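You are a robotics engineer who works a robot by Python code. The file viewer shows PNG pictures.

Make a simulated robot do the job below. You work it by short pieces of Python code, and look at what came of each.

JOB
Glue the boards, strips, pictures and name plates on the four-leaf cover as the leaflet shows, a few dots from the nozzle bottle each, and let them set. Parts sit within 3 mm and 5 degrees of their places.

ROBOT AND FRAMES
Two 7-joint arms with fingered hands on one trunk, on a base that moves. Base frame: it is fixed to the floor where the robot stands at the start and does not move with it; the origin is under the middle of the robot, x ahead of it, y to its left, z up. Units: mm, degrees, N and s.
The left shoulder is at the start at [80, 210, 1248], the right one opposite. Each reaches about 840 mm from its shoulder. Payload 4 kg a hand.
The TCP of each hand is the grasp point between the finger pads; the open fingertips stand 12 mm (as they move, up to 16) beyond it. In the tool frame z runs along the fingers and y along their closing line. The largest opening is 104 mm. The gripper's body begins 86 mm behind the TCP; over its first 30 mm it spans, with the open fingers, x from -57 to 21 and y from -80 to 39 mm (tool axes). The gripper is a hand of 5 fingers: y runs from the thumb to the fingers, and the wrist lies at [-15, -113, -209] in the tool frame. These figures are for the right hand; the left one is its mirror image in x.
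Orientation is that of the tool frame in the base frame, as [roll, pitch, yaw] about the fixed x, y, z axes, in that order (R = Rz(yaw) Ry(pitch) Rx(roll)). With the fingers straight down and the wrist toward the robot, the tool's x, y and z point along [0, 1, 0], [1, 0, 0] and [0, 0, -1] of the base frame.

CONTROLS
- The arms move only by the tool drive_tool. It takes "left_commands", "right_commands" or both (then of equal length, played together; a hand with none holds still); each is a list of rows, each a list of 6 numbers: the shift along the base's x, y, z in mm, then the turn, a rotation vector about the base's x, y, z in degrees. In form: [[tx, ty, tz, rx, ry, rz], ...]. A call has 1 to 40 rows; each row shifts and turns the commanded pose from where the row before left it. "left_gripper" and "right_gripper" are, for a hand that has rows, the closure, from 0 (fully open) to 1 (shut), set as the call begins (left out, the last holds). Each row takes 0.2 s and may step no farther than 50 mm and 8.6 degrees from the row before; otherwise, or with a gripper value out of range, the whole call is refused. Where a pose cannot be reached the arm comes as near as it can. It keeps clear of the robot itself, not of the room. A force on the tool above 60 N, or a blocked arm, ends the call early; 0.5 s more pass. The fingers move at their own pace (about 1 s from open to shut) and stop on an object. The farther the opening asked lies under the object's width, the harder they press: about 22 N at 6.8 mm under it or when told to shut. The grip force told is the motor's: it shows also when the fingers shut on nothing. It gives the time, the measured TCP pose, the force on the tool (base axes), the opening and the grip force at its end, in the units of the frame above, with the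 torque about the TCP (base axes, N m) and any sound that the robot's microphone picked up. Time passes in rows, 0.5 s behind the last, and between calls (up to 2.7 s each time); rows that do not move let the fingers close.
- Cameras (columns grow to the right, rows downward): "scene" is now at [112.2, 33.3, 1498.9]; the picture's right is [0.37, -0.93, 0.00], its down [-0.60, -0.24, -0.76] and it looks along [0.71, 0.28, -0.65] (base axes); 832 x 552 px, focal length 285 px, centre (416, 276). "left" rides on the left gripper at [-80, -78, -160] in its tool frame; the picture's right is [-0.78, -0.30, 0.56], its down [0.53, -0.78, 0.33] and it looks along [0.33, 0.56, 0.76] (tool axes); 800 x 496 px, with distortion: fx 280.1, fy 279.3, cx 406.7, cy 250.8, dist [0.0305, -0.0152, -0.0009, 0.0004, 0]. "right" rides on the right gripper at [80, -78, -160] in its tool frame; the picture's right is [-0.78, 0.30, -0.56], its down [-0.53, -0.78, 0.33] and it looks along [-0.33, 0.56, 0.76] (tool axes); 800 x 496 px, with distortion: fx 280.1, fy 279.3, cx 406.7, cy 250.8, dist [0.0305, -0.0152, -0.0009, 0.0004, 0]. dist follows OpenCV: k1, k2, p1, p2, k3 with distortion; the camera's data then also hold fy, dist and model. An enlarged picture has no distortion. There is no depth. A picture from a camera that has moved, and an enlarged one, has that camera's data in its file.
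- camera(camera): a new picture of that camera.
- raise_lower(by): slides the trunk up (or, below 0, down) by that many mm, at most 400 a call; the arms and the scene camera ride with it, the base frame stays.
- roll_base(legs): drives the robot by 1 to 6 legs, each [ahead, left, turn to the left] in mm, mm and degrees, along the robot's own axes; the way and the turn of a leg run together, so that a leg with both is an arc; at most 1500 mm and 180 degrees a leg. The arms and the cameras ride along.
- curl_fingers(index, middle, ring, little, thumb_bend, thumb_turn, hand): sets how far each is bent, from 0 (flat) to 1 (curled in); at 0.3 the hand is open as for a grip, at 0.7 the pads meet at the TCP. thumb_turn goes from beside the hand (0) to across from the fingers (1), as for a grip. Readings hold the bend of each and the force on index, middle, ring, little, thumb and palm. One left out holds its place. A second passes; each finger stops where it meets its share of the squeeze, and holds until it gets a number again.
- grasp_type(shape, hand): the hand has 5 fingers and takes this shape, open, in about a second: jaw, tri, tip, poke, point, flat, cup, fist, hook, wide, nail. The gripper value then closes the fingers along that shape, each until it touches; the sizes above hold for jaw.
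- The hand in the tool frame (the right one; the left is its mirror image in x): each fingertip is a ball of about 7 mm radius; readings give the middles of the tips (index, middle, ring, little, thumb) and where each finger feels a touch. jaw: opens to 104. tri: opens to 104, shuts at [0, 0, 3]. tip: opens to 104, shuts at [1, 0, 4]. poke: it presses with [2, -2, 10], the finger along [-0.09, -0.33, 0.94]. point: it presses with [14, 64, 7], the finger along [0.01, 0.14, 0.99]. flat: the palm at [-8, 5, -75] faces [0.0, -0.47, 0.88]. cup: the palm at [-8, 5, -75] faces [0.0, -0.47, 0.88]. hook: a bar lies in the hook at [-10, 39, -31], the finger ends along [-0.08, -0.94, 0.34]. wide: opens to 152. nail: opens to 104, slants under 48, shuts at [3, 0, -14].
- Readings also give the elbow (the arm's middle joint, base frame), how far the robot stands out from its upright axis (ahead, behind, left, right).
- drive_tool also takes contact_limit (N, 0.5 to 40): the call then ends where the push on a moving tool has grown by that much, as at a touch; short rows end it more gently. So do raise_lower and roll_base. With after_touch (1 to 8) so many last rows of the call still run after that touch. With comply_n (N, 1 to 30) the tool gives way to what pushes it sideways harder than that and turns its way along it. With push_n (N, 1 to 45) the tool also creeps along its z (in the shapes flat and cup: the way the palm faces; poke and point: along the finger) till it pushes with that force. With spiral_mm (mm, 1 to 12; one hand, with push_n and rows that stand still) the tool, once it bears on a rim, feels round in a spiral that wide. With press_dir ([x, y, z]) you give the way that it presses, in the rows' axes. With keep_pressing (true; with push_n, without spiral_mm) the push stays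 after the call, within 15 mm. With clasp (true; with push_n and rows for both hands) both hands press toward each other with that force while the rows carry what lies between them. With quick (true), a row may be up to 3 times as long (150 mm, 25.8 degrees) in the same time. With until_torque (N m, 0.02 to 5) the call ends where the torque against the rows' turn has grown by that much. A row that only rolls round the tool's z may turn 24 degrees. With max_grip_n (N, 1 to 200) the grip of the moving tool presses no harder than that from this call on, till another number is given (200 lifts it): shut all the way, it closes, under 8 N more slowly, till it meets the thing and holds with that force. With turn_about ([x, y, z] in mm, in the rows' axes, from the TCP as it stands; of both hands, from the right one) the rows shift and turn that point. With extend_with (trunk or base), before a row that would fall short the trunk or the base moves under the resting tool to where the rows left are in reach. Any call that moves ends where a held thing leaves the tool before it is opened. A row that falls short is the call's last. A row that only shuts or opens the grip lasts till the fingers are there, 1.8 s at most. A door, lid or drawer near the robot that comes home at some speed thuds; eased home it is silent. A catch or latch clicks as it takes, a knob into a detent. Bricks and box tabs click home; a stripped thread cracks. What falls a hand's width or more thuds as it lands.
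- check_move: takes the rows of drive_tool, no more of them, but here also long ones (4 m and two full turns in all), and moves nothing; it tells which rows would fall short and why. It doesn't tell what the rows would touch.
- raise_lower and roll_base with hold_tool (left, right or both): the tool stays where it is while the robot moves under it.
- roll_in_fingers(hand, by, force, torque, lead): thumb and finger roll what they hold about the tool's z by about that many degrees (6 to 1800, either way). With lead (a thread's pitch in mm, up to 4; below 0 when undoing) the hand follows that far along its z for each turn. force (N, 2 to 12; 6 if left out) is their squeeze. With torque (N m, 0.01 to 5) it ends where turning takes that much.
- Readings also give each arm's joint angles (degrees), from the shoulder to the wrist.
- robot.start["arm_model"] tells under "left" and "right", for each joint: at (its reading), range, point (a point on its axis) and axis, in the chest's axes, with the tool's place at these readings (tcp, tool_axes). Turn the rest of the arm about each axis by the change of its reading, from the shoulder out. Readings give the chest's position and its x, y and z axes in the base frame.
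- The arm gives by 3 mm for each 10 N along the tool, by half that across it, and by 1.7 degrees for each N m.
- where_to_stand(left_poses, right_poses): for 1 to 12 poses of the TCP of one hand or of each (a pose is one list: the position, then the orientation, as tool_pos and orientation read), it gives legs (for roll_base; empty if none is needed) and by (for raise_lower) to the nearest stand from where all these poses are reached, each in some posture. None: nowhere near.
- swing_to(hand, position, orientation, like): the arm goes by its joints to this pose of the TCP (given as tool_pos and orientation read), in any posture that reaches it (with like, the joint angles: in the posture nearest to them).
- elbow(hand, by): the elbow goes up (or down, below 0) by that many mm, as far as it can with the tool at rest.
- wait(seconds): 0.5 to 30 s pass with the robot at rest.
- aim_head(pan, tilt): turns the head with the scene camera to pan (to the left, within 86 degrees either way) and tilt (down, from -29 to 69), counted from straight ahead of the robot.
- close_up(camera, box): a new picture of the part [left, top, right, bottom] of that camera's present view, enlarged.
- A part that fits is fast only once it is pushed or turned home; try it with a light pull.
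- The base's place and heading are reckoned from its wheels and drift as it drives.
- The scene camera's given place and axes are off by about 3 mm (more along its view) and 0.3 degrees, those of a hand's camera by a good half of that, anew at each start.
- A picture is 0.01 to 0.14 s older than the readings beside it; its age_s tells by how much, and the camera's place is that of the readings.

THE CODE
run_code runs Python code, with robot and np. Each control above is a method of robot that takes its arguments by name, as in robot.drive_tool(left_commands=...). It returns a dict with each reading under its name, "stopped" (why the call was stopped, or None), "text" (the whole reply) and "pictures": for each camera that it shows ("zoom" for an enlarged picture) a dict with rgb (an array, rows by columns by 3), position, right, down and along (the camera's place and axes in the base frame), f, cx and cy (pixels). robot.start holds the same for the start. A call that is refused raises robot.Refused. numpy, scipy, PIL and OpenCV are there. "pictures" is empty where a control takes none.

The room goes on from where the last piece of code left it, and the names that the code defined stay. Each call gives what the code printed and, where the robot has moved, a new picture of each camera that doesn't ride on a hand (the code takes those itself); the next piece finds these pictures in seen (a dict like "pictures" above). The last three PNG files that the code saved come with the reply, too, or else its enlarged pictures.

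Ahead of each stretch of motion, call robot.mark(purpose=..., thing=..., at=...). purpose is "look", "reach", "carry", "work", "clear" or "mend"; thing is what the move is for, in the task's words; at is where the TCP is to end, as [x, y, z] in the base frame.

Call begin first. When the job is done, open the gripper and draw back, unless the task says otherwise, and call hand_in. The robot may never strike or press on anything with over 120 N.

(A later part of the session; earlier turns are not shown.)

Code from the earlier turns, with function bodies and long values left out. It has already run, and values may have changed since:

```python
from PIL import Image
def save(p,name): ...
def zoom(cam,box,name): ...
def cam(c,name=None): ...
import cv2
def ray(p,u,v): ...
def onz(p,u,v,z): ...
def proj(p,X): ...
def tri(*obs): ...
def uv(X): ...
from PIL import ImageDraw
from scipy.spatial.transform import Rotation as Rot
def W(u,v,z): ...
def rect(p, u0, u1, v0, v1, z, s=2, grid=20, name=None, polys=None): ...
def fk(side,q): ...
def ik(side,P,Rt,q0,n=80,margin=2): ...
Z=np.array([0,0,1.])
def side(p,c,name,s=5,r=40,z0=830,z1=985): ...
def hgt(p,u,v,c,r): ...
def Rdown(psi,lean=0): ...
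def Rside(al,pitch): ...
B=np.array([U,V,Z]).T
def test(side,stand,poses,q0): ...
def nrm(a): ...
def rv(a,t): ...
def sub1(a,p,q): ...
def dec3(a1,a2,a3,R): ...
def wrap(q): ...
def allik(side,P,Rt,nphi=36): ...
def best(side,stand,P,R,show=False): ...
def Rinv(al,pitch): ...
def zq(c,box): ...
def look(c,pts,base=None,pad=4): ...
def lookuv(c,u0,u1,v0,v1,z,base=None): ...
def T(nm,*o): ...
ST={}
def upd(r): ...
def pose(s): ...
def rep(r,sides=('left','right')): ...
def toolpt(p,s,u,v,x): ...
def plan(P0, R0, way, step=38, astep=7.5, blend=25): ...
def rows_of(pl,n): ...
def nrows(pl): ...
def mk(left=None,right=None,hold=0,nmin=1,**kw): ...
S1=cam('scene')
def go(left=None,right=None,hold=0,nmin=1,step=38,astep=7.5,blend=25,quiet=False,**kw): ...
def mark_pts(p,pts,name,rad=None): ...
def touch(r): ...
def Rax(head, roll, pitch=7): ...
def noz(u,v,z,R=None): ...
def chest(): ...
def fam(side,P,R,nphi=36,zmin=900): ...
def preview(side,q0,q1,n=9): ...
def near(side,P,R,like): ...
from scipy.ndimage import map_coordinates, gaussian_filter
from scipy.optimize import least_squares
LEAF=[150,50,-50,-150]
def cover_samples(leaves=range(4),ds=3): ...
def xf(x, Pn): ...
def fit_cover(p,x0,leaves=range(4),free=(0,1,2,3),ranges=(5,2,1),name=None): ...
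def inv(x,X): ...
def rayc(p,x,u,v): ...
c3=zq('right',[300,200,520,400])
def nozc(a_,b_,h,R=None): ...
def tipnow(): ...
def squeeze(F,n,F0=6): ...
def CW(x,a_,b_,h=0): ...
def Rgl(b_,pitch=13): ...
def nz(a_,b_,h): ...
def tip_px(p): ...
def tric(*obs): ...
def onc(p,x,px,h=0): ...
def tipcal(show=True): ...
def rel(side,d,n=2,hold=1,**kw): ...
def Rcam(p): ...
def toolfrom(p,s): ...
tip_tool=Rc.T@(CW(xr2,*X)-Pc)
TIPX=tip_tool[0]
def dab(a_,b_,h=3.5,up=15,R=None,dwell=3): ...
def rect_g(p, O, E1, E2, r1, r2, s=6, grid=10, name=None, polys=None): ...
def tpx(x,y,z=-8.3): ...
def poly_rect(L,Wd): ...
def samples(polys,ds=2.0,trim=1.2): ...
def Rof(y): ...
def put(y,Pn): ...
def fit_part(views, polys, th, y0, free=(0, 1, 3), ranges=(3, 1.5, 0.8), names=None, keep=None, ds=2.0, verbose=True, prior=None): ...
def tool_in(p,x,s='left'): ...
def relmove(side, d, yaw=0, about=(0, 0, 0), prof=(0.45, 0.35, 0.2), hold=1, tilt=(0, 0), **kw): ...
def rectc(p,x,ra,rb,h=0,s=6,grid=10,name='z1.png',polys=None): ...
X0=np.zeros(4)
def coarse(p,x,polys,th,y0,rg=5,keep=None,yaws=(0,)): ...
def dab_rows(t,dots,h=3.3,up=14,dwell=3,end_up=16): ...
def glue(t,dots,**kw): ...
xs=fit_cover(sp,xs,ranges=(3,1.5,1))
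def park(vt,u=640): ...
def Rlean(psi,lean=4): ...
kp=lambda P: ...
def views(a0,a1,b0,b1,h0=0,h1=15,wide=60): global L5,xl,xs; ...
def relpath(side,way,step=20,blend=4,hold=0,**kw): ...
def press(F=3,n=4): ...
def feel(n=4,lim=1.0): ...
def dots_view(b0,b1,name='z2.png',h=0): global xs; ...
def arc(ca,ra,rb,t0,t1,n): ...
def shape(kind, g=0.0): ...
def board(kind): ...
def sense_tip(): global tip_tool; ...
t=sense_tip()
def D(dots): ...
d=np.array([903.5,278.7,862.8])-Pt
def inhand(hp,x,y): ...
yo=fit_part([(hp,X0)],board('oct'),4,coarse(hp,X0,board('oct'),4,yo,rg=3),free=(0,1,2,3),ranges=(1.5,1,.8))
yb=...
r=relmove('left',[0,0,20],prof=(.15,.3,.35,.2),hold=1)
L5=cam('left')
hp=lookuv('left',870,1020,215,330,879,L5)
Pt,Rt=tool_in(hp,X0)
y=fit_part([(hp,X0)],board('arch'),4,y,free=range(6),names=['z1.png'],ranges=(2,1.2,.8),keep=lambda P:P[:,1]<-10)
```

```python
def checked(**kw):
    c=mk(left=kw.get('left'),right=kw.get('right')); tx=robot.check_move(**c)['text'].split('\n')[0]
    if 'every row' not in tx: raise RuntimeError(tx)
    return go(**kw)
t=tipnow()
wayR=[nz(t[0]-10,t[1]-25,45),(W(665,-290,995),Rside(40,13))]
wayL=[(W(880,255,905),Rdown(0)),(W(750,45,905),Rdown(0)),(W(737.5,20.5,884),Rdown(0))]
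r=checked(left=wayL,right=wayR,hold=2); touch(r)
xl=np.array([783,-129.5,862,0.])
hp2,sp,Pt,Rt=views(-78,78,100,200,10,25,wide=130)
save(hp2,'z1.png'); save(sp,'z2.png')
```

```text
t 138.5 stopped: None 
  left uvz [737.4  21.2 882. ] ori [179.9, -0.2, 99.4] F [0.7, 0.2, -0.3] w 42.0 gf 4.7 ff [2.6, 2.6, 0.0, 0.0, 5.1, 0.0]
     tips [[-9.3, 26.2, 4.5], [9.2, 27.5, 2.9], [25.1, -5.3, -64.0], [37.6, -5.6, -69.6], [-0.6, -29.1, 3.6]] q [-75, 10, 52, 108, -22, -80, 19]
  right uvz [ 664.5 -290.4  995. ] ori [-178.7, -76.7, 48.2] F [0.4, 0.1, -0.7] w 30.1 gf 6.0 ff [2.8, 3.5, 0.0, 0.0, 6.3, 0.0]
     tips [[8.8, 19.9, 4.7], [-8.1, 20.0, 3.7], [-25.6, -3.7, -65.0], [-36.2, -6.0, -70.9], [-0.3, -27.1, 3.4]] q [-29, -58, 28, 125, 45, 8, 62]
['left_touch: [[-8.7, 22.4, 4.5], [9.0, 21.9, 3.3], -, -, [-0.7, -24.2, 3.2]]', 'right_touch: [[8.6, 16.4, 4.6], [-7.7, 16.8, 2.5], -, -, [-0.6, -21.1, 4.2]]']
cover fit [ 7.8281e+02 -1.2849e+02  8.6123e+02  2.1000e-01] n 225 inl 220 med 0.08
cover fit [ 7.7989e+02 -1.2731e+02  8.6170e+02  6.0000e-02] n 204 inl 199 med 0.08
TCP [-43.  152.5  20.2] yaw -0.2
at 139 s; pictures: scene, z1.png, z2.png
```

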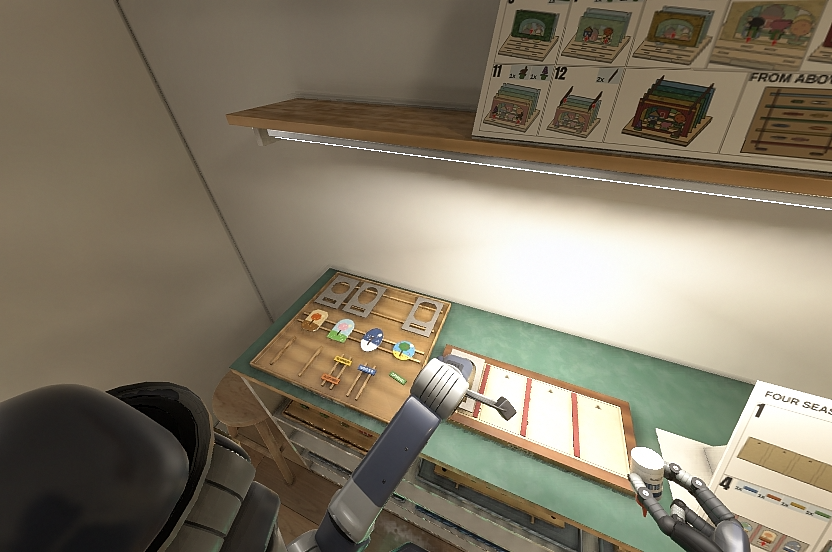

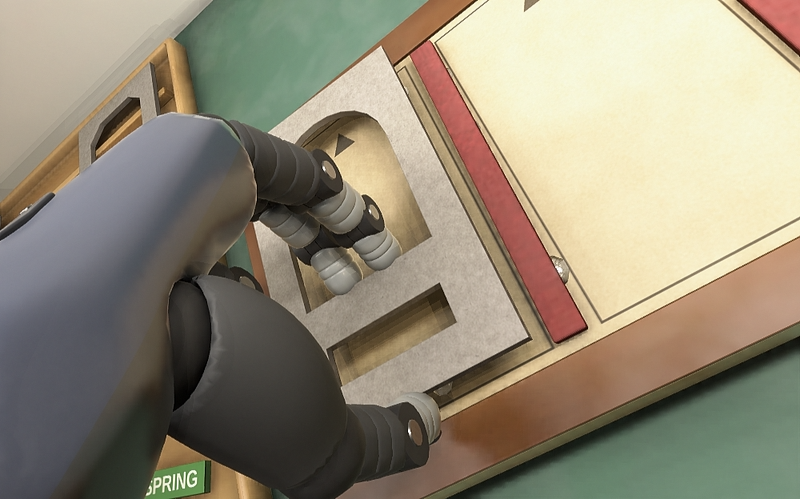

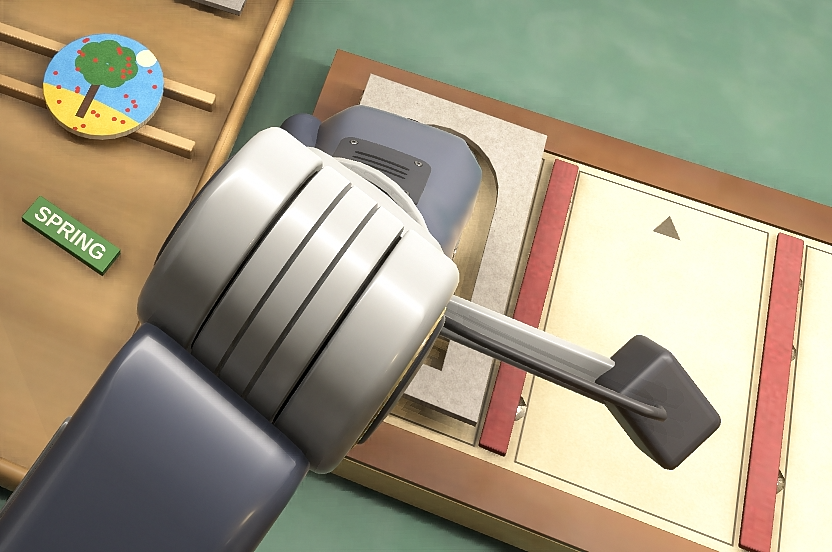

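```python
def fit_top(views,polys,y0,free=(0,1,3),ranges=(3,1.5,.8),names=None,keeps=None,ds=1.5,prior=None,T=24,verbose=True):
    Pn,Tn=samples(polys,ds); Nn=np.cross(Tn,Z); y=np.array(y0,float); free=list(free); y00=y.copy()
    G=[gaussian_filter(np.asarray(p['rgb']).astype(float),(.9,.9,0)) for p,_ in views]
    for rg in ranges:
        data=[]
        for vi,((p,x),g) in enumerate(zip(views,G)):
            k=np.ones(len(Pn),bool) if not keeps or keeps[vi] is None else keeps[vi](Pn)
            Q,Tq,Nq=Pn[k],Tn[k],Nn[k]; h,w=g.shape[:2]; oc=inv(x,np.array(p['position']))
            offs=np.arange(-rg-.8,rg+.61,.1)
            q=proj(p,xf(x,put(y,(Q[:,None]+offs[None,:,None]*Nq[:,None]).reshape(-1,3)))).reshape(len(Q),-1,2)
            ins=((q[...,0]>2)&(q[...,0]<w-2)&(q[...,1]>2)&(q[...,1]<h-2)).all(1)
            I=np.stack([map_coordinates(g[...,c],[q[...,1]-.5,q[...,0]-.5],order=1,mode='nearest') for c in range(3)],-1)
            dist=np.linalg.norm(I-I[:,:4].mean(1,keepdims=True),axis=2); j0=(dist>T).argmax(1); ok=ins&(j0>3)&(j0<len(offs)-4)
            gr=np.zeros(dist.shape); gr[:,2:-2]=np.linalg.norm(I[:,4:]-I[:,:-4],axis=2)
            jj=np.arange(len(offs))[None]; j=np.where((jj>=j0[:,None]-2)&(jj<=j0[:,None]+5),gr,-1).argmax(1); ok&=gr[np.arange(len(Q)),j]>9
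            obs=q[np.arange(len(Q)),j][ok]
            xy=np.c_[(obs[:,0]-p['cx'])/p['f'],(obs[:,1]-p['cy'])/p['f'],np.ones(len(obs))]@Rcam(p).T
            Dd=Rot.from_euler('z',-x[3],degrees=True).apply(xy@B) if len(obs) else np.zeros((0,3))
            data.append((oc,Dd,Q[ok],Tq[ok],obs,Q))
        def res(z,pr=True):
            yy=y.copy(); yy[free]=z; out=[]; Rm=Rof(yy)
            for oc,Dd,Q,Tq,_,_ in data:
                n=np.cross(Dd,Tq@Rm.T); n/=np.linalg.norm(n,axis=1)[:,None]; out.append(((Q@Rm.T+yy[:3]-oc)*n).sum(1))
            if pr and prior is not None: out.append((yy-y00)*np.array(prior))
            return np.concatenate(out)
        s=least_squares(res,y[free],loss='cauchy',f_scale=.18*rg); y[free]=s.x
    e=res(s.x,False)
    if verbose: print('top fit',y.round(2).tolist(),'n',[len(d[2]) for d in data],'inl',(abs(e)<.25).sum(),'med',np.median(abs(e)).round(2))
    for (p,x),dt,nm in zip(views,data,names or []):
        I=Image.fromarray(np.asarray(p['rgb']).astype(np.uint8)); d=ImageDraw.Draw(I)
        for qq in proj(p,xf(x,put(y,dt[5]))): d.ellipse([qq[0]-.7,qq[1]-.7,qq[0]+.7,qq[1]+.7],fill=(0,255,0))
        I.save(nm)
    return y
c0=Pt+Rt@[0,46,2.5]
y=fit_top([(hp2,xl),(sp,xs)],board('arch'),[*c0,0,0,1],free=range(6),ranges=(3,2,1.2,.8),names=['z1.png','z2.png']); print(inhand(hp2,xl,y))
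y_=fit_top([(hp2,xl)],board('arch'),y,free=range(6),ranges=(1.2,.8))
```

```text
top fit [1.08, 151.45, 18.84, -0.01, 2.03, 0.57] n [398, 288] inl 563 med 0.12
[-0.9 44.1  1.5]
top fit [1.46, 151.75, 18.17, -0.03, 2.39, 0.36] n [399] inl 360 med 0.06
at 139 s; pictures: z1.png, z2.png
```

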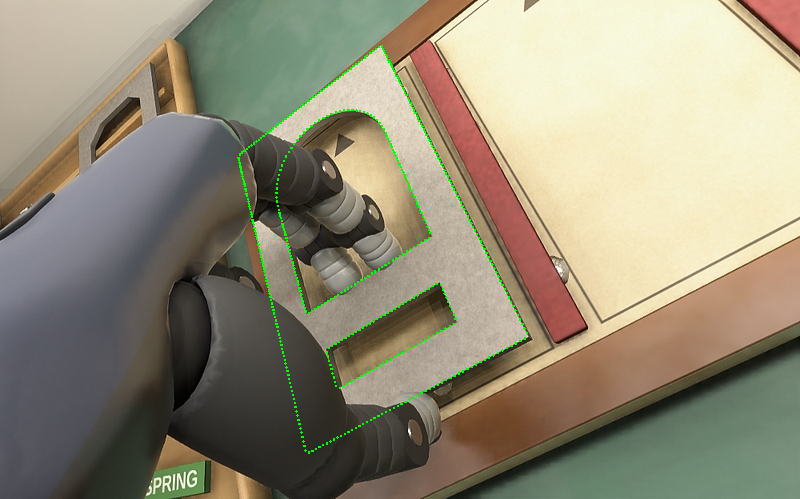

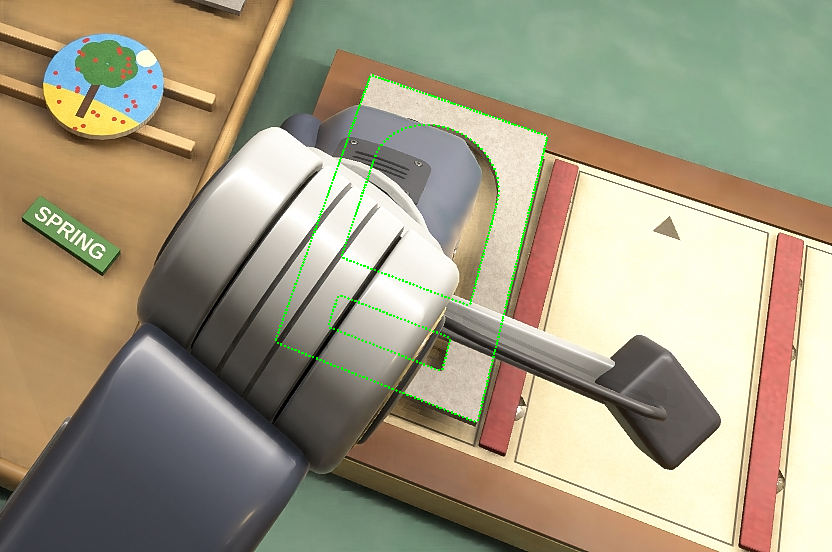

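```python
def setdown(y,Pt,tgt,h_top,pitch,yaw_t=0,prof=(.3,.35,.25,.1),roll=True):
    d=[tgt[0]-y[0],tgt[1]-y[1],h_top-y[2]]
    return relmove('left',d,yaw=yaw_t-y[3],about=np.array(y[:3])-Pt,tilt=(-y[4] if roll else 0,pitch-y[5]),prof=prof,hold=1)
y[:2]=(y[:2]+y_[:2])/2
r=setdown(y,Pt,(0.2,150),9.0,3.5); rep(r,['left']); touch(r)
hp2,sp,Pt,Rt=views(-78,78,100,200,0,15,wide=130)
y=fit_top([(hp2,xl),(sp,xs)],board('arch'),[0,150,9,0,0,3.5],free=range(6),ranges=(2,1.2,.8),names=['z1.png'])
if abs(y[0])<1 and abs(y[1]-150)<.8 and abs(y[3])<.6:
    r=robot.drive_tool(left_commands=[[0]*6]*2,left_gripper=0.47); rep(r,['left'])
    hp2,sp,Pt,Rt=views(-78,78,100,200,0,15,wide=130)
    y=fit_top([(hp2,xl),(sp,xs)],board('arch'),[0,150,4,0,0,0],free=range(6),ranges=(2,1.2,.8),names=['z1.png','z2.png'])
```

```text
t 139.7 stopped: None 
  left uvz [736.2  17.4 876.2] ori [-177.3, 1.7, 99.5] F [0.6, 0.2, -0.2] w 41.7 gf 5.4 ff [3.1, 2.0, 0.1, 0.0, 5.1, 0.0]
     tips [[-8.6, 27.1, 3.7], [9.0, 27.2, 3.9], [25.1, -5.3, -64.0], [37.6, -5.6, -69.6], [-0.6, -29.1, 3.6]] q [-76, 13, 55, 107, -19, -80, 16]
['left_touch: [[-7.7, 22.6, 3.9], [8.5, 21.3, 4.3], -, -, [0.0, -23.9, 2.9]]', 'right_touch: [[9.2, 16.3, 5.2], [-8.4, 16.6, 2.5], -, -, [0.6, -21.0, 4.4]]']
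cover fit [ 7.8248e+02 -1.2971e+02  8.6330e+02  1.6000e-01] n 204 inl 198 med 0.08
cover fit [ 7.7983e+02 -1.2737e+02  8.6179e+02  5.0000e-02] n 186 inl 179 med 0.09
TCP [-43.1 149.8  13.1] yaw -0.3
top fit [0.98, 148.26, 9.07, -0.64, -2.38, 3.51] n [402, 283] inl 544 med 0.09
at 140 s; pictures: scene, z1.png
```

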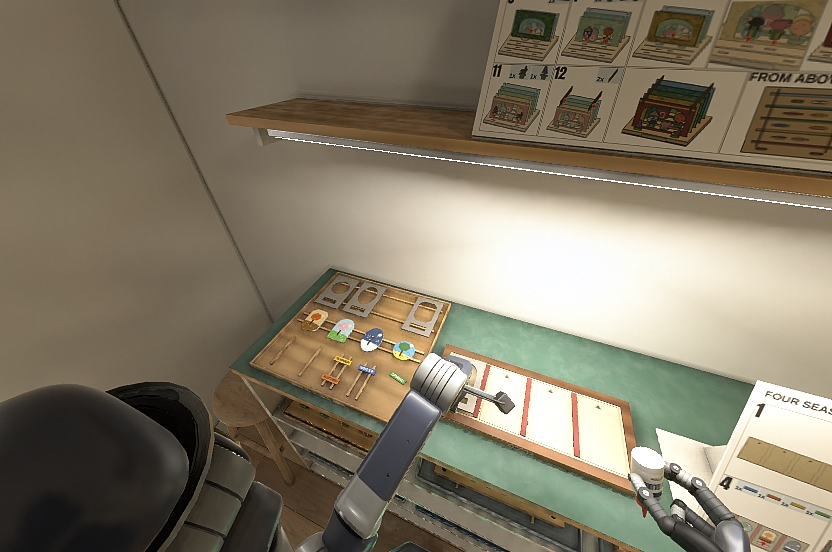

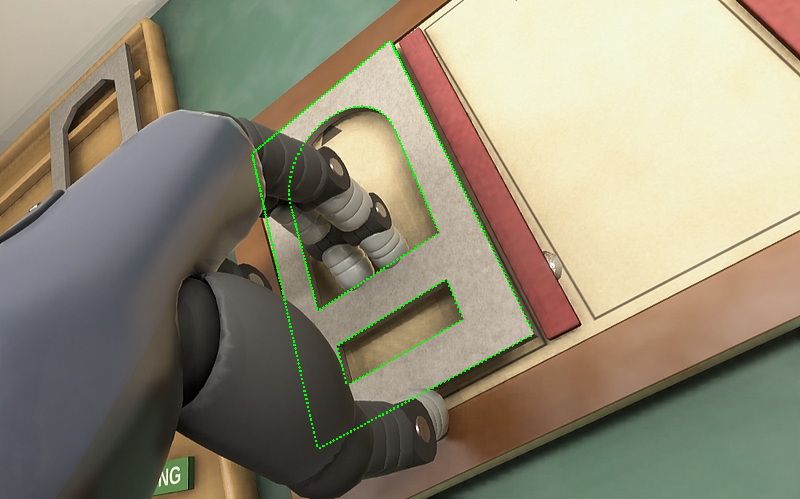

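```python
r=relmove('left',[-0.8,1.7,0.4],yaw=0.6,about=np.array(y[:3])-Pt,tilt=(1.2,0),prof=(.6,.4),hold=2); rep(r,['left'])
hp2,sp,Pt,Rt=views(-78,78,100,200,0,15,wide=130)
y=fit_top([(hp2,xl),(sp,xs)],board('arch'),[0,150,9.4,0,-1,3.5],free=range(6),ranges=(2,1.2,.8),names=['z1.png'])
if abs(y[0])<1.2 and abs(y[1]-150.2)<1 and abs(y[3])<.7:
    r=robot.drive_tool(left_commands=[[0]*6]*2,left_gripper=0.47); rep(r,['left'])
    hp2,sp,Pt,Rt=views(-78,78,100,200,0,15,wide=130)
    y=fit_top([(hp2,xl),(sp,xs)],board('arch'),[0,150,4,0,0,0],free=range(6),ranges=(2,1.2,.8),names=['z1.png','z2.png'])
```

```text
t 140.6 stopped: None 
  left uvz [736.8  19.9 877. ] ori [-177.2, 0.5, 99.9] F [-0.1, 0.1, -0.2] w 41.8 gf 5.1 ff [3.0, 1.9, 0.0, 0.0, 5.1, 0.0]
     tips [[-8.6, 27.1, 3.7], [9.0, 27.2, 3.9], [25.1, -5.3, -64.0], [37.6, -5.6, -69.6], [-0.6, -29.1, 3.6]] q [-76, 13, 55, 106, -21, -81, 16]
cover fit [ 7.8203e+02 -1.3017e+02  8.6200e+02  1.5000e-01] n 204 inl 202 med 0.09
cover fit [ 7.7977e+02 -1.2745e+02  8.6166e+02  4.0000e-02] n 193 inl 190 med 0.06
TCP [-44.1 151.6  13.5] yaw 0.3
top fit [0.01, 150.77, 9.17, 0.02, -1.13, 3.51] n [401, 277] inl 555 med 0.08
t 142.3 stopped: None 
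  left uvz [736.8  19.8 877.1] ori [-177.2, 0.6, 99.9] F [0.4, 0.0, 0.9] w 54.9 gf 0.1 ff [0.0, 0.1, 0.0, 0.0, 0.0, 0.1]
     tips [[-8.4, 33.9, 4.5], [8.1, 34.7, 3.7], [24.5, -5.7, -56.9], [36.6, -8.3, -61.5], [0.0, -35.8, 2.6]] q [-76, 13, 55, 106, -21, -81, 16]
cover fit [ 7.8201e+02 -1.3010e+02  8.6204e+02  2.0000e-01] n 233 inl 229 med 0.08
cover fit [ 7.7985e+02 -1.2739e+02  8.6165e+02  3.0000e-02] n 205 inl 200 med 0.09
TCP [-43.9 151.5  13.6] yaw 0.2
top fit [-0.16, 150.44, 3.2, 0.27, 0.15, -0.04] n [394, 257] inl 509 med 0.1
at 142 s; pictures: scene, z1.png, z2.png
```

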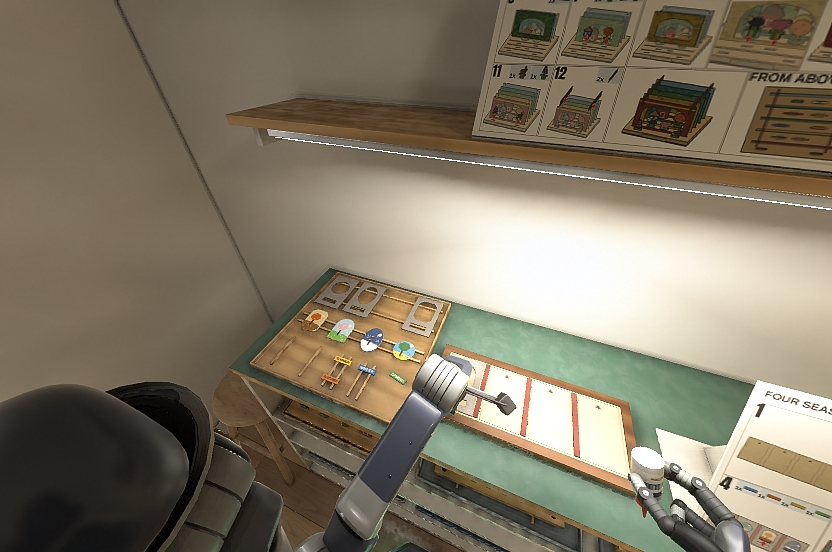

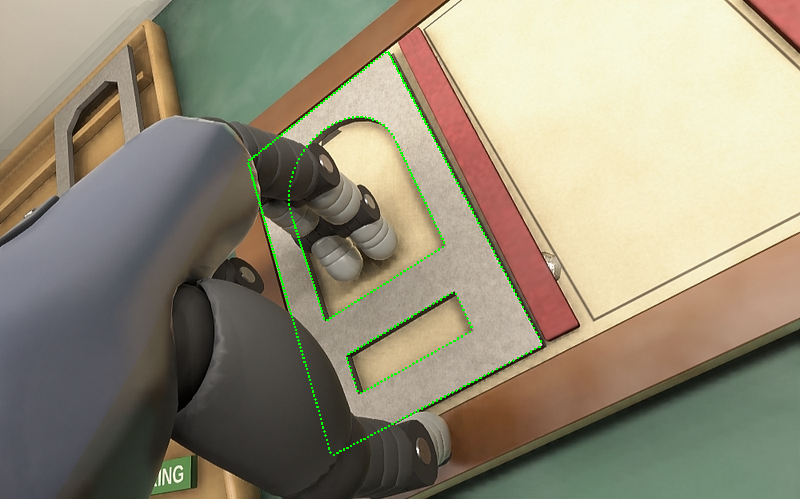

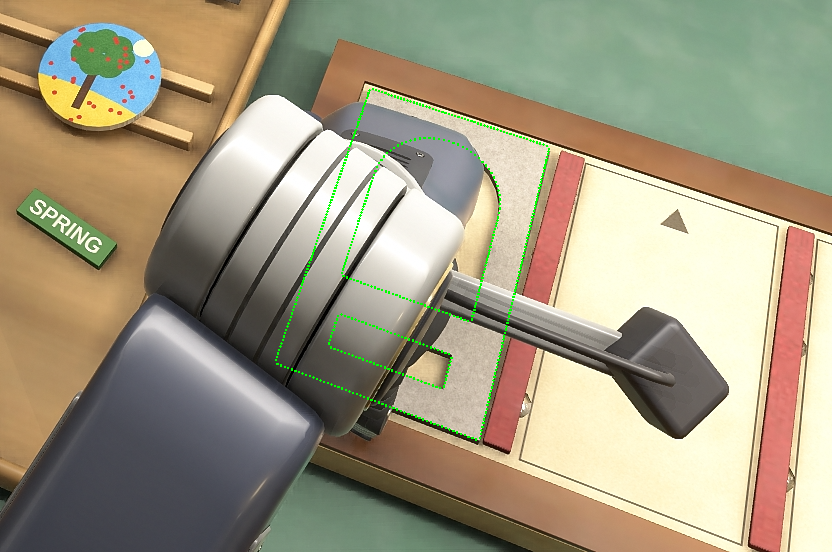

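```python
BOARDS={0:y.copy()}
def press_at(Pt,finger,a_,b_,htop,up=8,F=4,bottom=8.3):
    # bring one fingertip over (a,b) of the cover, hand upright, and press
    P,R=pose('left'); tp=B.T@Rdown(0)@np.array(ST['left_fingertips'][finger])
    d=np.array([a_,b_,htop+bottom+1.0])-(Pt+tp); hi=max(d[2],0)+up-3
    go(left=[(P+[0,0,hi],R),(P+B@[d[0],d[1],hi],Rdown(0)),(P+B@d,Rdown(0))],step=20,blend=4,quiet=True); return press(F)
robot.mark(purpose='work',thing='arch board, press onto the glue',at=W(785,20,877).tolist())
press_at(Pt,4,-32,150,3.2,up=10)
robot.mark(purpose='reach',thing='round board; bottle to leaf 2',at=W(905,479,861).tolist())
P,R=pose('left')
wayL=[(P+B@[10,0,35],R),(W(880,250,925),Rdown(0)),(W(905,460,910),Rdown(0)),(W(905,479,886),Rdown(0))]
wayR=[(W(690,-230,995),Rside(48,13)),nz(-62,40,45),nz(-62,54,17)]
r=checked(left=wayL,right=wayR,left_gripper=0.385,hold=2)
t=sense_tip(); tz=zq('right',[440,335,500,385]); save(tz,'z3.png')
def find_board(kind,u,v,name='z1.png',z=858.8):
    global L5
    L5=cam('left'); hp=lookuv('left',u-75,u+75,v-50,v+50,z,L5)
    y=coarse(hp,X0,board(kind),3.3,[u,v,z,0,0,0],keep=lambda P:P[:,1]<-10)
    y=fit_top([(hp,X0)],board(kind),y,free=(0,1,2,3),ranges=(2,1.2,.8),names=[name]); Pt,Rt=tool_in(hp,X0); print('TCP',Pt.round(1)); return y,Pt,Rt
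y,Pt,Rt=find_board('round',947.5,479)
sp=look('scene',[CW(xs,a_,b_,h) for a_ in (-85,-40) for b_ in (80,20) for h in (0,60)],S1); mark_pts(sp,[CW(xs,*t),CW(xs,t[0],t[1],0)],'z2.png')
```

```text
press [784.3  19.4 876.1] [0.8, 0.3, 3.2] [0.0, 0.0, 0.1, 0.0, 3.7, 0.0] None t 144.9
t 149.6 stopped: None 
  left uvz [904.8 478.7 887.2] ori [179.9, 0.1, 99.4] F [0.3, 0.0, -0.5] w 63.9 gf 0.2 ff [0.0, 0.0, 0.0, 0.0, 0.0, 0.0]
     tips [[-8.8, 39.2, 3.4], [8.1, 39.1, 4.2], [25.2, -7.0, -54.6], [36.6, -8.3, -61.5], [-0.3, -39.9, 2.4]] q [21, 59, 50, 43, -10, -68, -59]
  right uvz [735.4 -49.3 957.9] ori [178.9, -76.8, 73.5] F [0.1, -0.6, 0.3] w 29.2 gf 5.5 ff [3.2, 3.0, 0.0, 0.2, 6.1, 0.0]
     tips [[8.8, 19.9, 4.7], [-9.1, 19.4, 4.3], [-25.6, -3.7, -65.0], [-36.2, -6.0, -70.9], [0.9, -26.8, 2.8]] q [-17, -22, -4, 111, 26, -11, 54]
tip [-65.1  54.4  17.3] (cam [-65.2  54.3  18.1] reading [-65.1  54.6  16.4] ) tool [-81.8  -4.1 -12.3]
top fit [946.81, 478.57, 857.36, 0.08, 0.0, 0.0] n [351] inl 327 med 0.08
TCP [906.  479.4 884.3]
at 150 s; pictures: scene, z3.png, z1.png, z2.png
```

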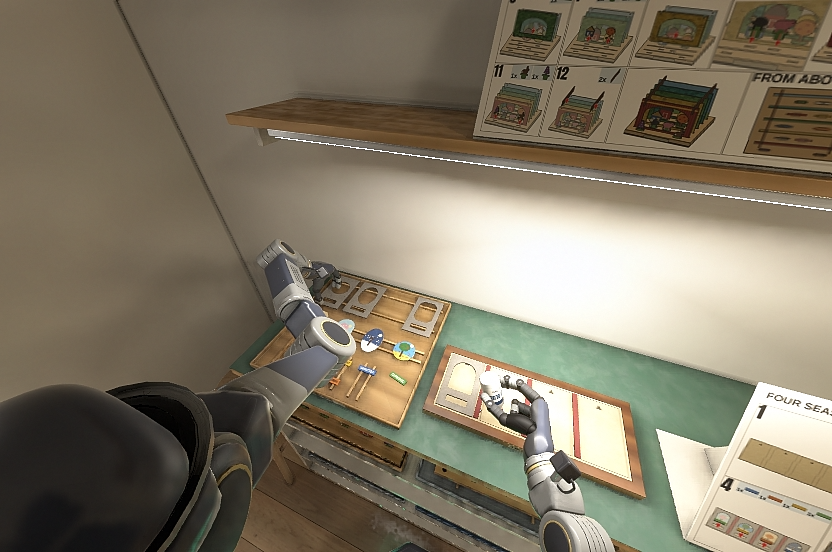

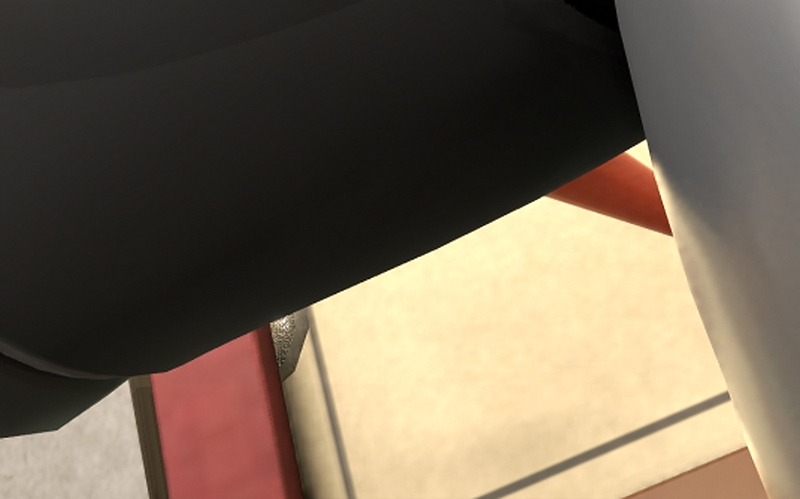

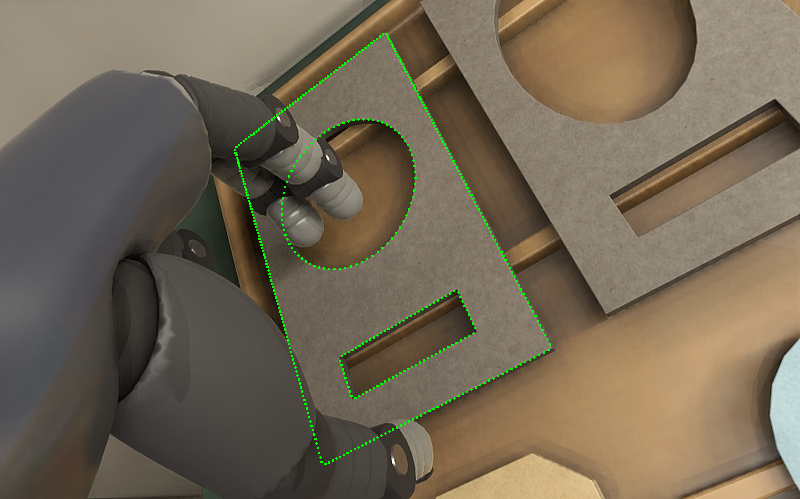

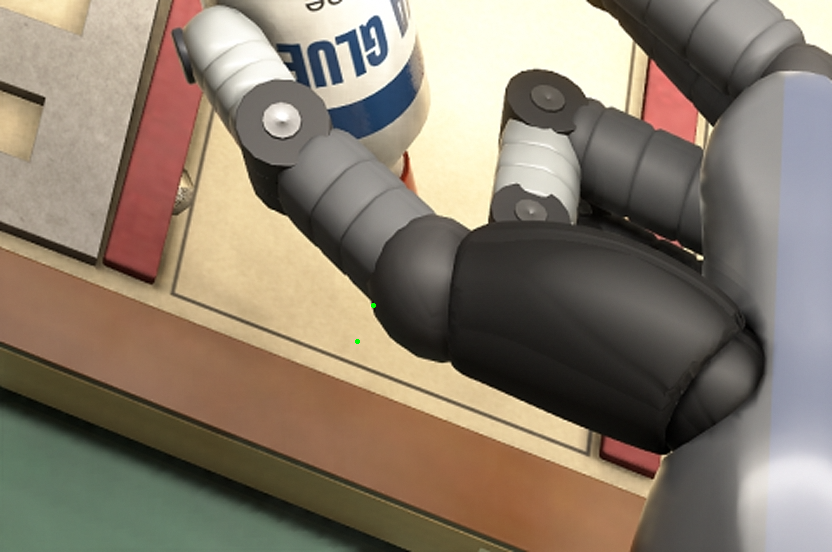

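```python
bz=zq('right',[300,200,520,400]); save(bz,'z1.png'); save(c3,'z2.png')
sp=look('scene',[CW(xs,a_,b_,h) for a_ in (-85,-10) for b_ in (110,10) for h in (0,140)],S1); save(sp,'z3.png')
```

```text
at 150 s; pictures: z1.png, z2.png, z3.png
```

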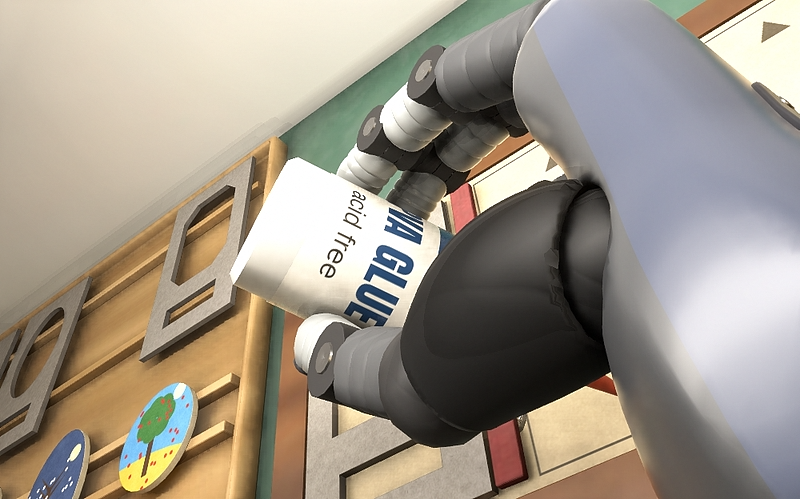

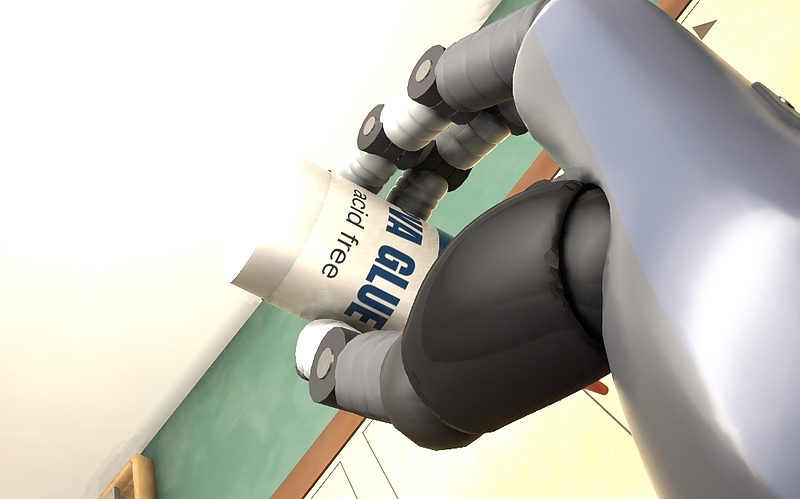

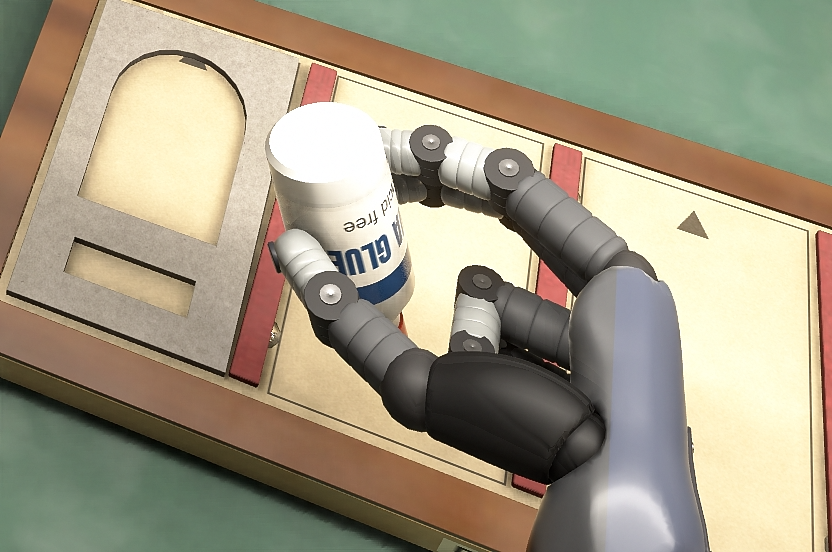

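```python
GRIPC=np.array([0,-3.2,4.0]); TIPL=np.linalg.norm(np.array([-81.8,-3.2,-10.4])-GRIPC)
def cone_tip(tz,name=None):
    im=gaussian_filter(np.asarray(tz['rgb']).astype(float),(1,1,0)); red=(im[...,0]>1.75*im[...,1])&(im[...,0]>70)&(im[...,1]>1.25*im[...,2])
    n,lab,stt,cen=cv2.connectedComponentsWithStats(red.astype(np.uint8)); k=min([i for i in range(1,n) if stt[i,4]>300],key=lambda i:np.linalg.norm(cen[i]-[615,195]))
    m=lab==k; up=[];lo=[]; gch=im[...,1]
    for x in np.where(m.any(0))[0]:
        ys=np.where(m[:,x])[0]
        for y0,sg,L in ((ys.min(),-1,up),(ys.max(),1,lo)):
            o=gch[y0+sg*6,x]; i_=gch[y0-sg*3,x]
            if o>i_+45 and im[y0+sg*6,x,0]>im[y0+sg*6,x,2]+12 and len(ys)>12:
                pr=gch[y0-sg*3+sg*np.arange(10),x]; j=np.argmax(pr>(o+i_)/2); f=((o+i_)/2-pr[j-1])/(pr[j]-pr[j-1]+1e-6); L.append((x+.5,y0-sg*3+sg*(j-1+f)+.5))
    up=np.array(up); lo=np.array(lo)
    def line(P,s0):
        c=np.median(P[:,1]-s0*P[:,0]); s=least_squares(lambda z:np.r_[P[:,1]-z[0]*P[:,0]-z[1],(z[0]-s0)*10],[s0,c],loss='cauchy',f_scale=.7); return s.x
    sl,cl=line(lo,.335); su=np.tan(np.arctan(sl)+np.radians(13.2)); cu=np.median(up[:,1]-su*up[:,0])
    xa=(cl-cu)/(su-sl); A=np.array([xa,sl*xa+cl]); ang=np.arctan(sl)+np.radians(6.6); dd=np.array([np.cos(ang),np.sin(ang)])
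    q=A-dd*(39.5/2/np.tan(np.radians(6.6))+6)
    print('cone: n',len(up),len(lo),'slope',round(sl,3),'tip px',q.round(0)); return q
def sense_tip():
    global tip_tool
    tz=zq('right',[440,335,500,385]); Pc,Rc=toolfrom(tz,'right'); o,d=ray(tz,*cone_tip(tz)); o=Rc.T@(o-Pc)-GRIPC; d=Rc.T@d
    bq=o@d; s=-bq+np.sqrt(bq*bq-o@o+TIPL**2); tip_tool=o+d*s+GRIPC
    t1=B.T@(Pc+Rc@tip_tool)-np.array([783.2,-129.9,864.6]); t2=tipnow(); t=(t1+t2)/2
    print('tip',t.round(1),'(cam',t1.round(1),'reading',t2,') tool',tip_tool.round(1)); return t
t=sense_tip()
PR,RR=pose('right'); tv=RR@(GRIPC-tip_tool)/TIPL
mark_pts(sp,[CW(xs,*(t+B.T@tv*k)) for k in (0,35,83,116)],'z3.png'); print(np.degrees(np.arccos(tv[2])))
```

```text
cone: n 40 106 slope 0.319 tip px [704. 225.]
tip [-68.7  50.6  20.3] (cam [-68.7  50.4  21.1] reading [-68.7  50.8  19.4] ) tool [-80.1  -5.5 -17.9]
28.497062458888447
at 150 s; pictures: z3.png
```

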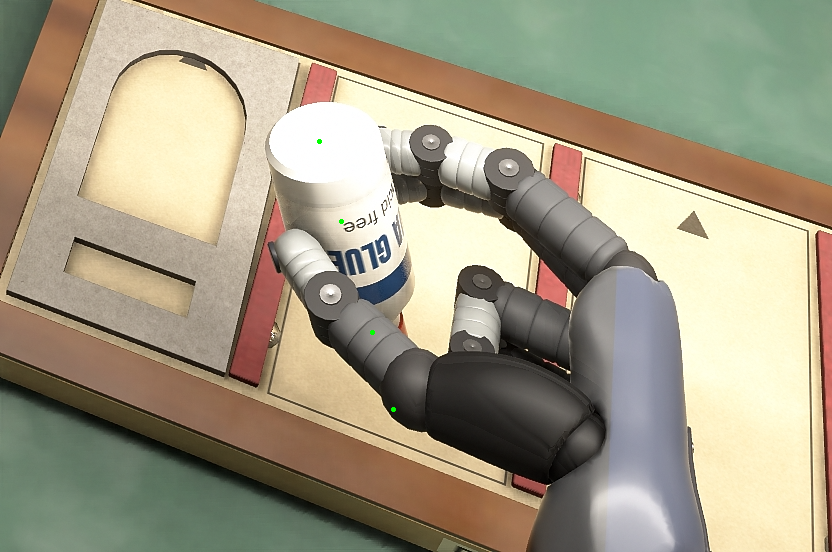

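```python
def D(dots): return [(a_+.7,b_+1.7) for a_,b_ in dots]
def straddle(y,Pt,Rt,a_thumb,gap=3.2,dz=2.0):
    # thumb just clear of the part's near edge (at y[0]+a_thumb), tips level with the part's middle
    th_=Rt@np.array(ST['left_fingertips'][4]); tg=np.array([y[0]+a_thumb-gap-8.3-th_[0],y[1]+0.2,y[2]+dz]); d=tg-Pt
    relpath('left',[(d[0],d[1],-8),d],step=12); return tg
tg=straddle(y,Pt,Rt,-70); print(tg, 'finger a',tg[0]+39.1-y[0])
robot.mark(purpose='work',thing='glue dots for the round board',at=nz(58,19,16)[0].tolist())
def glue(t,dots,F=4.5,**kw):
    rows=dab_rows(t,dots,**kw); tx=robot.check_move(right_commands=rows)['text'].split('\n')[0]
    if 'every row' not in tx: print(tx); raise RuntimeError('out of reach')
    r=robot.drive_tool(right_commands=rows,max_grip_n=F); rep(r,[]); print('  right grip',r['right_finger forces']); return r
r=glue(t,D([(-62.7,50),(58,81),(58,19)]))
dots_view(-10,110); t=sense_tip()
y,Pt,Rt=find_board('round',y[0],y[1],z=y[2]); print([(Pt+Rt@np.array(ST['left_fingertips'][i])-y[:3]).round(1) for i in (0,1,4)])
```

```text
[905.20220285 478.77249621 859.35566   ] finger a -2.5115594490719104
t 156.4 stopped: None 
  right grip [2.2, 2.7, 0.0, 0.0, 4.7, 0.0]
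cover fit [ 7.7985e+02 -1.2742e+02  8.6157e+02  2.0000e-02] n 260 inl 253 med 0.09
cone: n 8 58 slope 0.314 tip px [595. 170.]
tip [70.3 29.1  9.3] (cam [69.3 28.1  9.3] reading [71.4 30.1  9.3] ) tool [-82.5   0.4  -4.6]
top fit [946.03, 479.54, 857.23, 0.08, 0.0, 0.0] n [337] inl 323 med 0.08
TCP [904.1 480.1 859.3]
[array([-2.7, -8.3, -1.2]), array([-2.8,  8.6, -2. ]), array([-81.8,   0.3,  -0.4])]
at 156 s; pictures: scene, z2.png, z1.png
```

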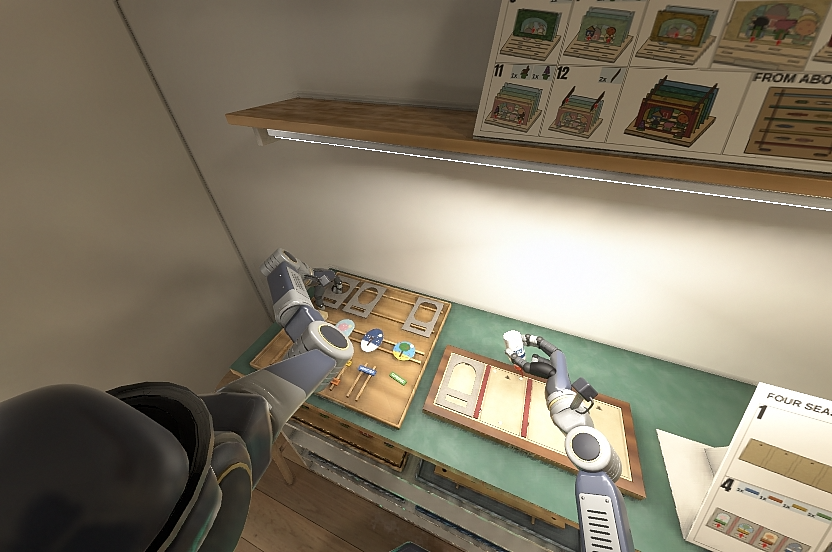

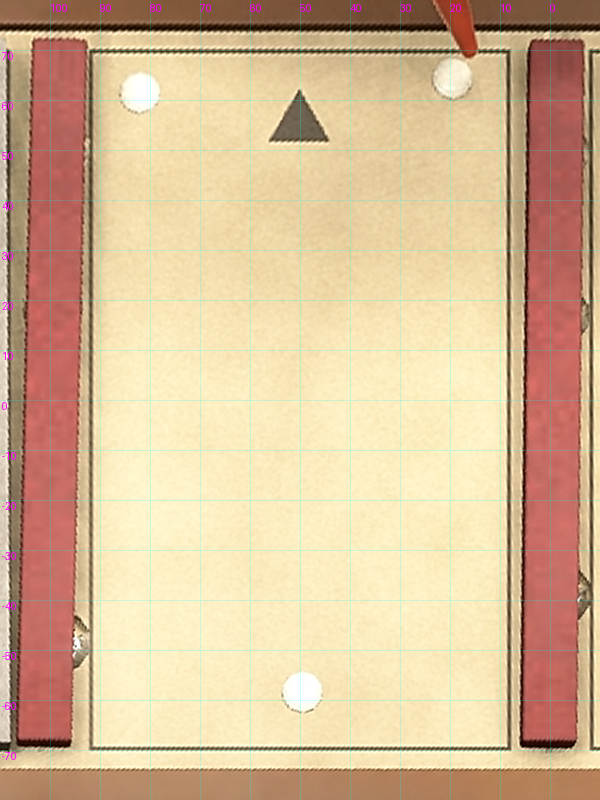

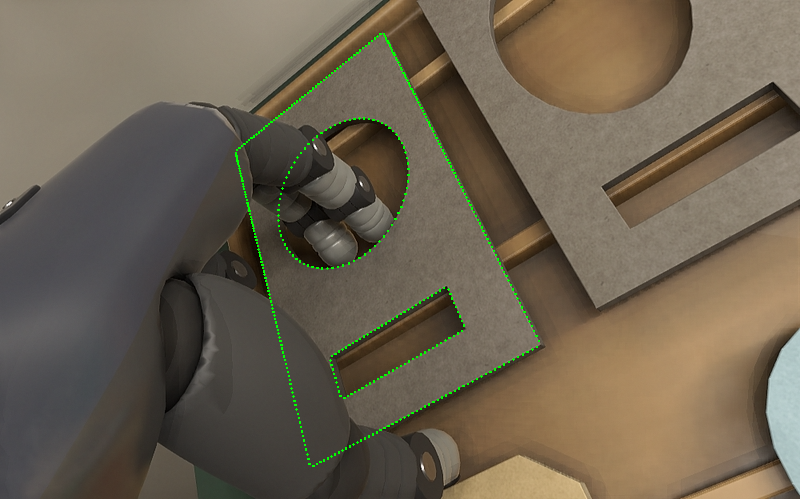

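```python
robot.mark(purpose='carry',thing='round board to leaf 2',at=W(742,-80,876).tolist())
r=robot.drive_tool(left_commands=[[0,0,-.3,0,0,0]]+[[0]*6]*2,left_gripper=1.0,max_grip_n=5); rep(r,['left']); touch(r)
tz=zq('right',[440,335,500,385]); save(tz,'z3.png')
assert r['left_finger forces'][4]>3
P,R=pose('left'); t=tipnow()
wayR=[nz(t[0]-15,t[1]-20,45),(W(650,-370,1000),Rside(32,13))]
wayL=[(P+[0,0,35],R),(W(860,300,915),Rdown(0)),(W(760,-40,910),Rdown(0)),(W(742,-80,884),Rdown(0))]
r=checked(left=wayL,right=wayR,hold=2); touch(r)
def hover_fit(kind,k,yoff):
    global hp2,sp,Pt,Rt
    b_=LEAF[k]; hp2,sp,Pt,Rt=views(-78,78,b_-50,b_+50,5,25,wide=110)
    c0=Pt+Rt@[0,yoff,2]; y=coarse(hp2,xl,board(kind),0,[*c0,0,0,0],keep=lambda P:P[:,1]<0,rg=4,yaws=(-3,-1.5,0,1.5,3))
    y=fit_top([(hp2,xl),(sp,xs)],board(kind),y,free=range(6),ranges=(3,2,1.2,.8),names=['z1.png','z2.png']); print('in hand',inhand(hp2,xl,y)); return y
y=hover_fit('round',1,40.5)
```

```text
t 157.9 stopped: None 
  left uvz [904.7 479.  860.1] ori [179.9, 0.2, 99.4] F [-0.4, -0.8, 0.5] w 53.3 gf 4.7 ff [2.5, 2.3, 0.1, 0.0, 4.6, 0.0]
     tips [[-8.9, 32.5, 3.6], [9.6, 33.4, 3.6], [24.8, -6.9, -61.8], [36.5, -8.0, -67.2], [0.0, -35.5, 2.9]] q [22, 58, 50, 40, -9, -65, -60]
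['left_touch: [[-11.3, 27.8, 4.5], [10.2, 27.2, 3.8], -, -, [0.6, -30.3, 2.7]]', 'right_touch: [[7.5, 16.2, 5.1], [-9.4, 15.8, 3.5], -, -, [0.3, -20.9, 4.2]]']
t 162.8 stopped: None 
  left uvz [740.2 -78.8 883.4] ori [179.9, 0.1, 99.4] F [-0.3, -1.4, 0.1] w 52.6 gf 4.9 ff [2.1, 2.5, 0.0, 0.0, 4.4, 0.0]
     tips [[-8.9, 32.5, 3.6], [8.0, 33.1, 3.4], [25.5, -4.3, -63.7], [35.7, -6.2, -69.1], [1.0, -34.8, 3.2]] q [-80, 24, 46, 96, -35, -78, 27]
  right uvz [ 649.4 -369.5 1000.1] ori [-178.8, -77.1, 40.3] F [-0.7, -0.1, -1.0] w 30.9 gf 4.7 ff [2.3, 2.5, 0.0, 0.1, 4.8, 0.0]
     tips [[8.3, 19.8, 4.5], [-9.1, 19.4, 4.3], [-25.1, -5.0, -62.6], [-36.3, -5.3, -69.2], [0.2, -26.6, 3.3]] q [7, -43, 35, 122, 101, -31, 0]
['left_touch: [[-10.5, 28.3, 4.0], [9.9, 28.6, 3.8], -, -, [1.0, -28.6, 3.4]]', 'right_touch: [[7.8, 15.7, 5.7], [-9.1, 16.6, 4.0], -, -, [-1.1, -21.2, 4.3]]']
cover fit [ 7.8181e+02 -1.3065e+02  8.6155e+02  2.0000e-01] n 223 inl 218 med 0.1
cover fit [ 780.09 -127.54  861.09   -0.  ] n 175 inl 163 med 0.08
TCP [-40.4  52.3  21.2] yaw -0.3
top fit [-0.85, 51.59, 19.1, -0.62, -0.03, 0.74] n [341, 207] inl 436 med 0.08
in hand [-0.6 39.5  2.2]
at 163 s; pictures: scene, z3.png, z1.png, z2.png
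```

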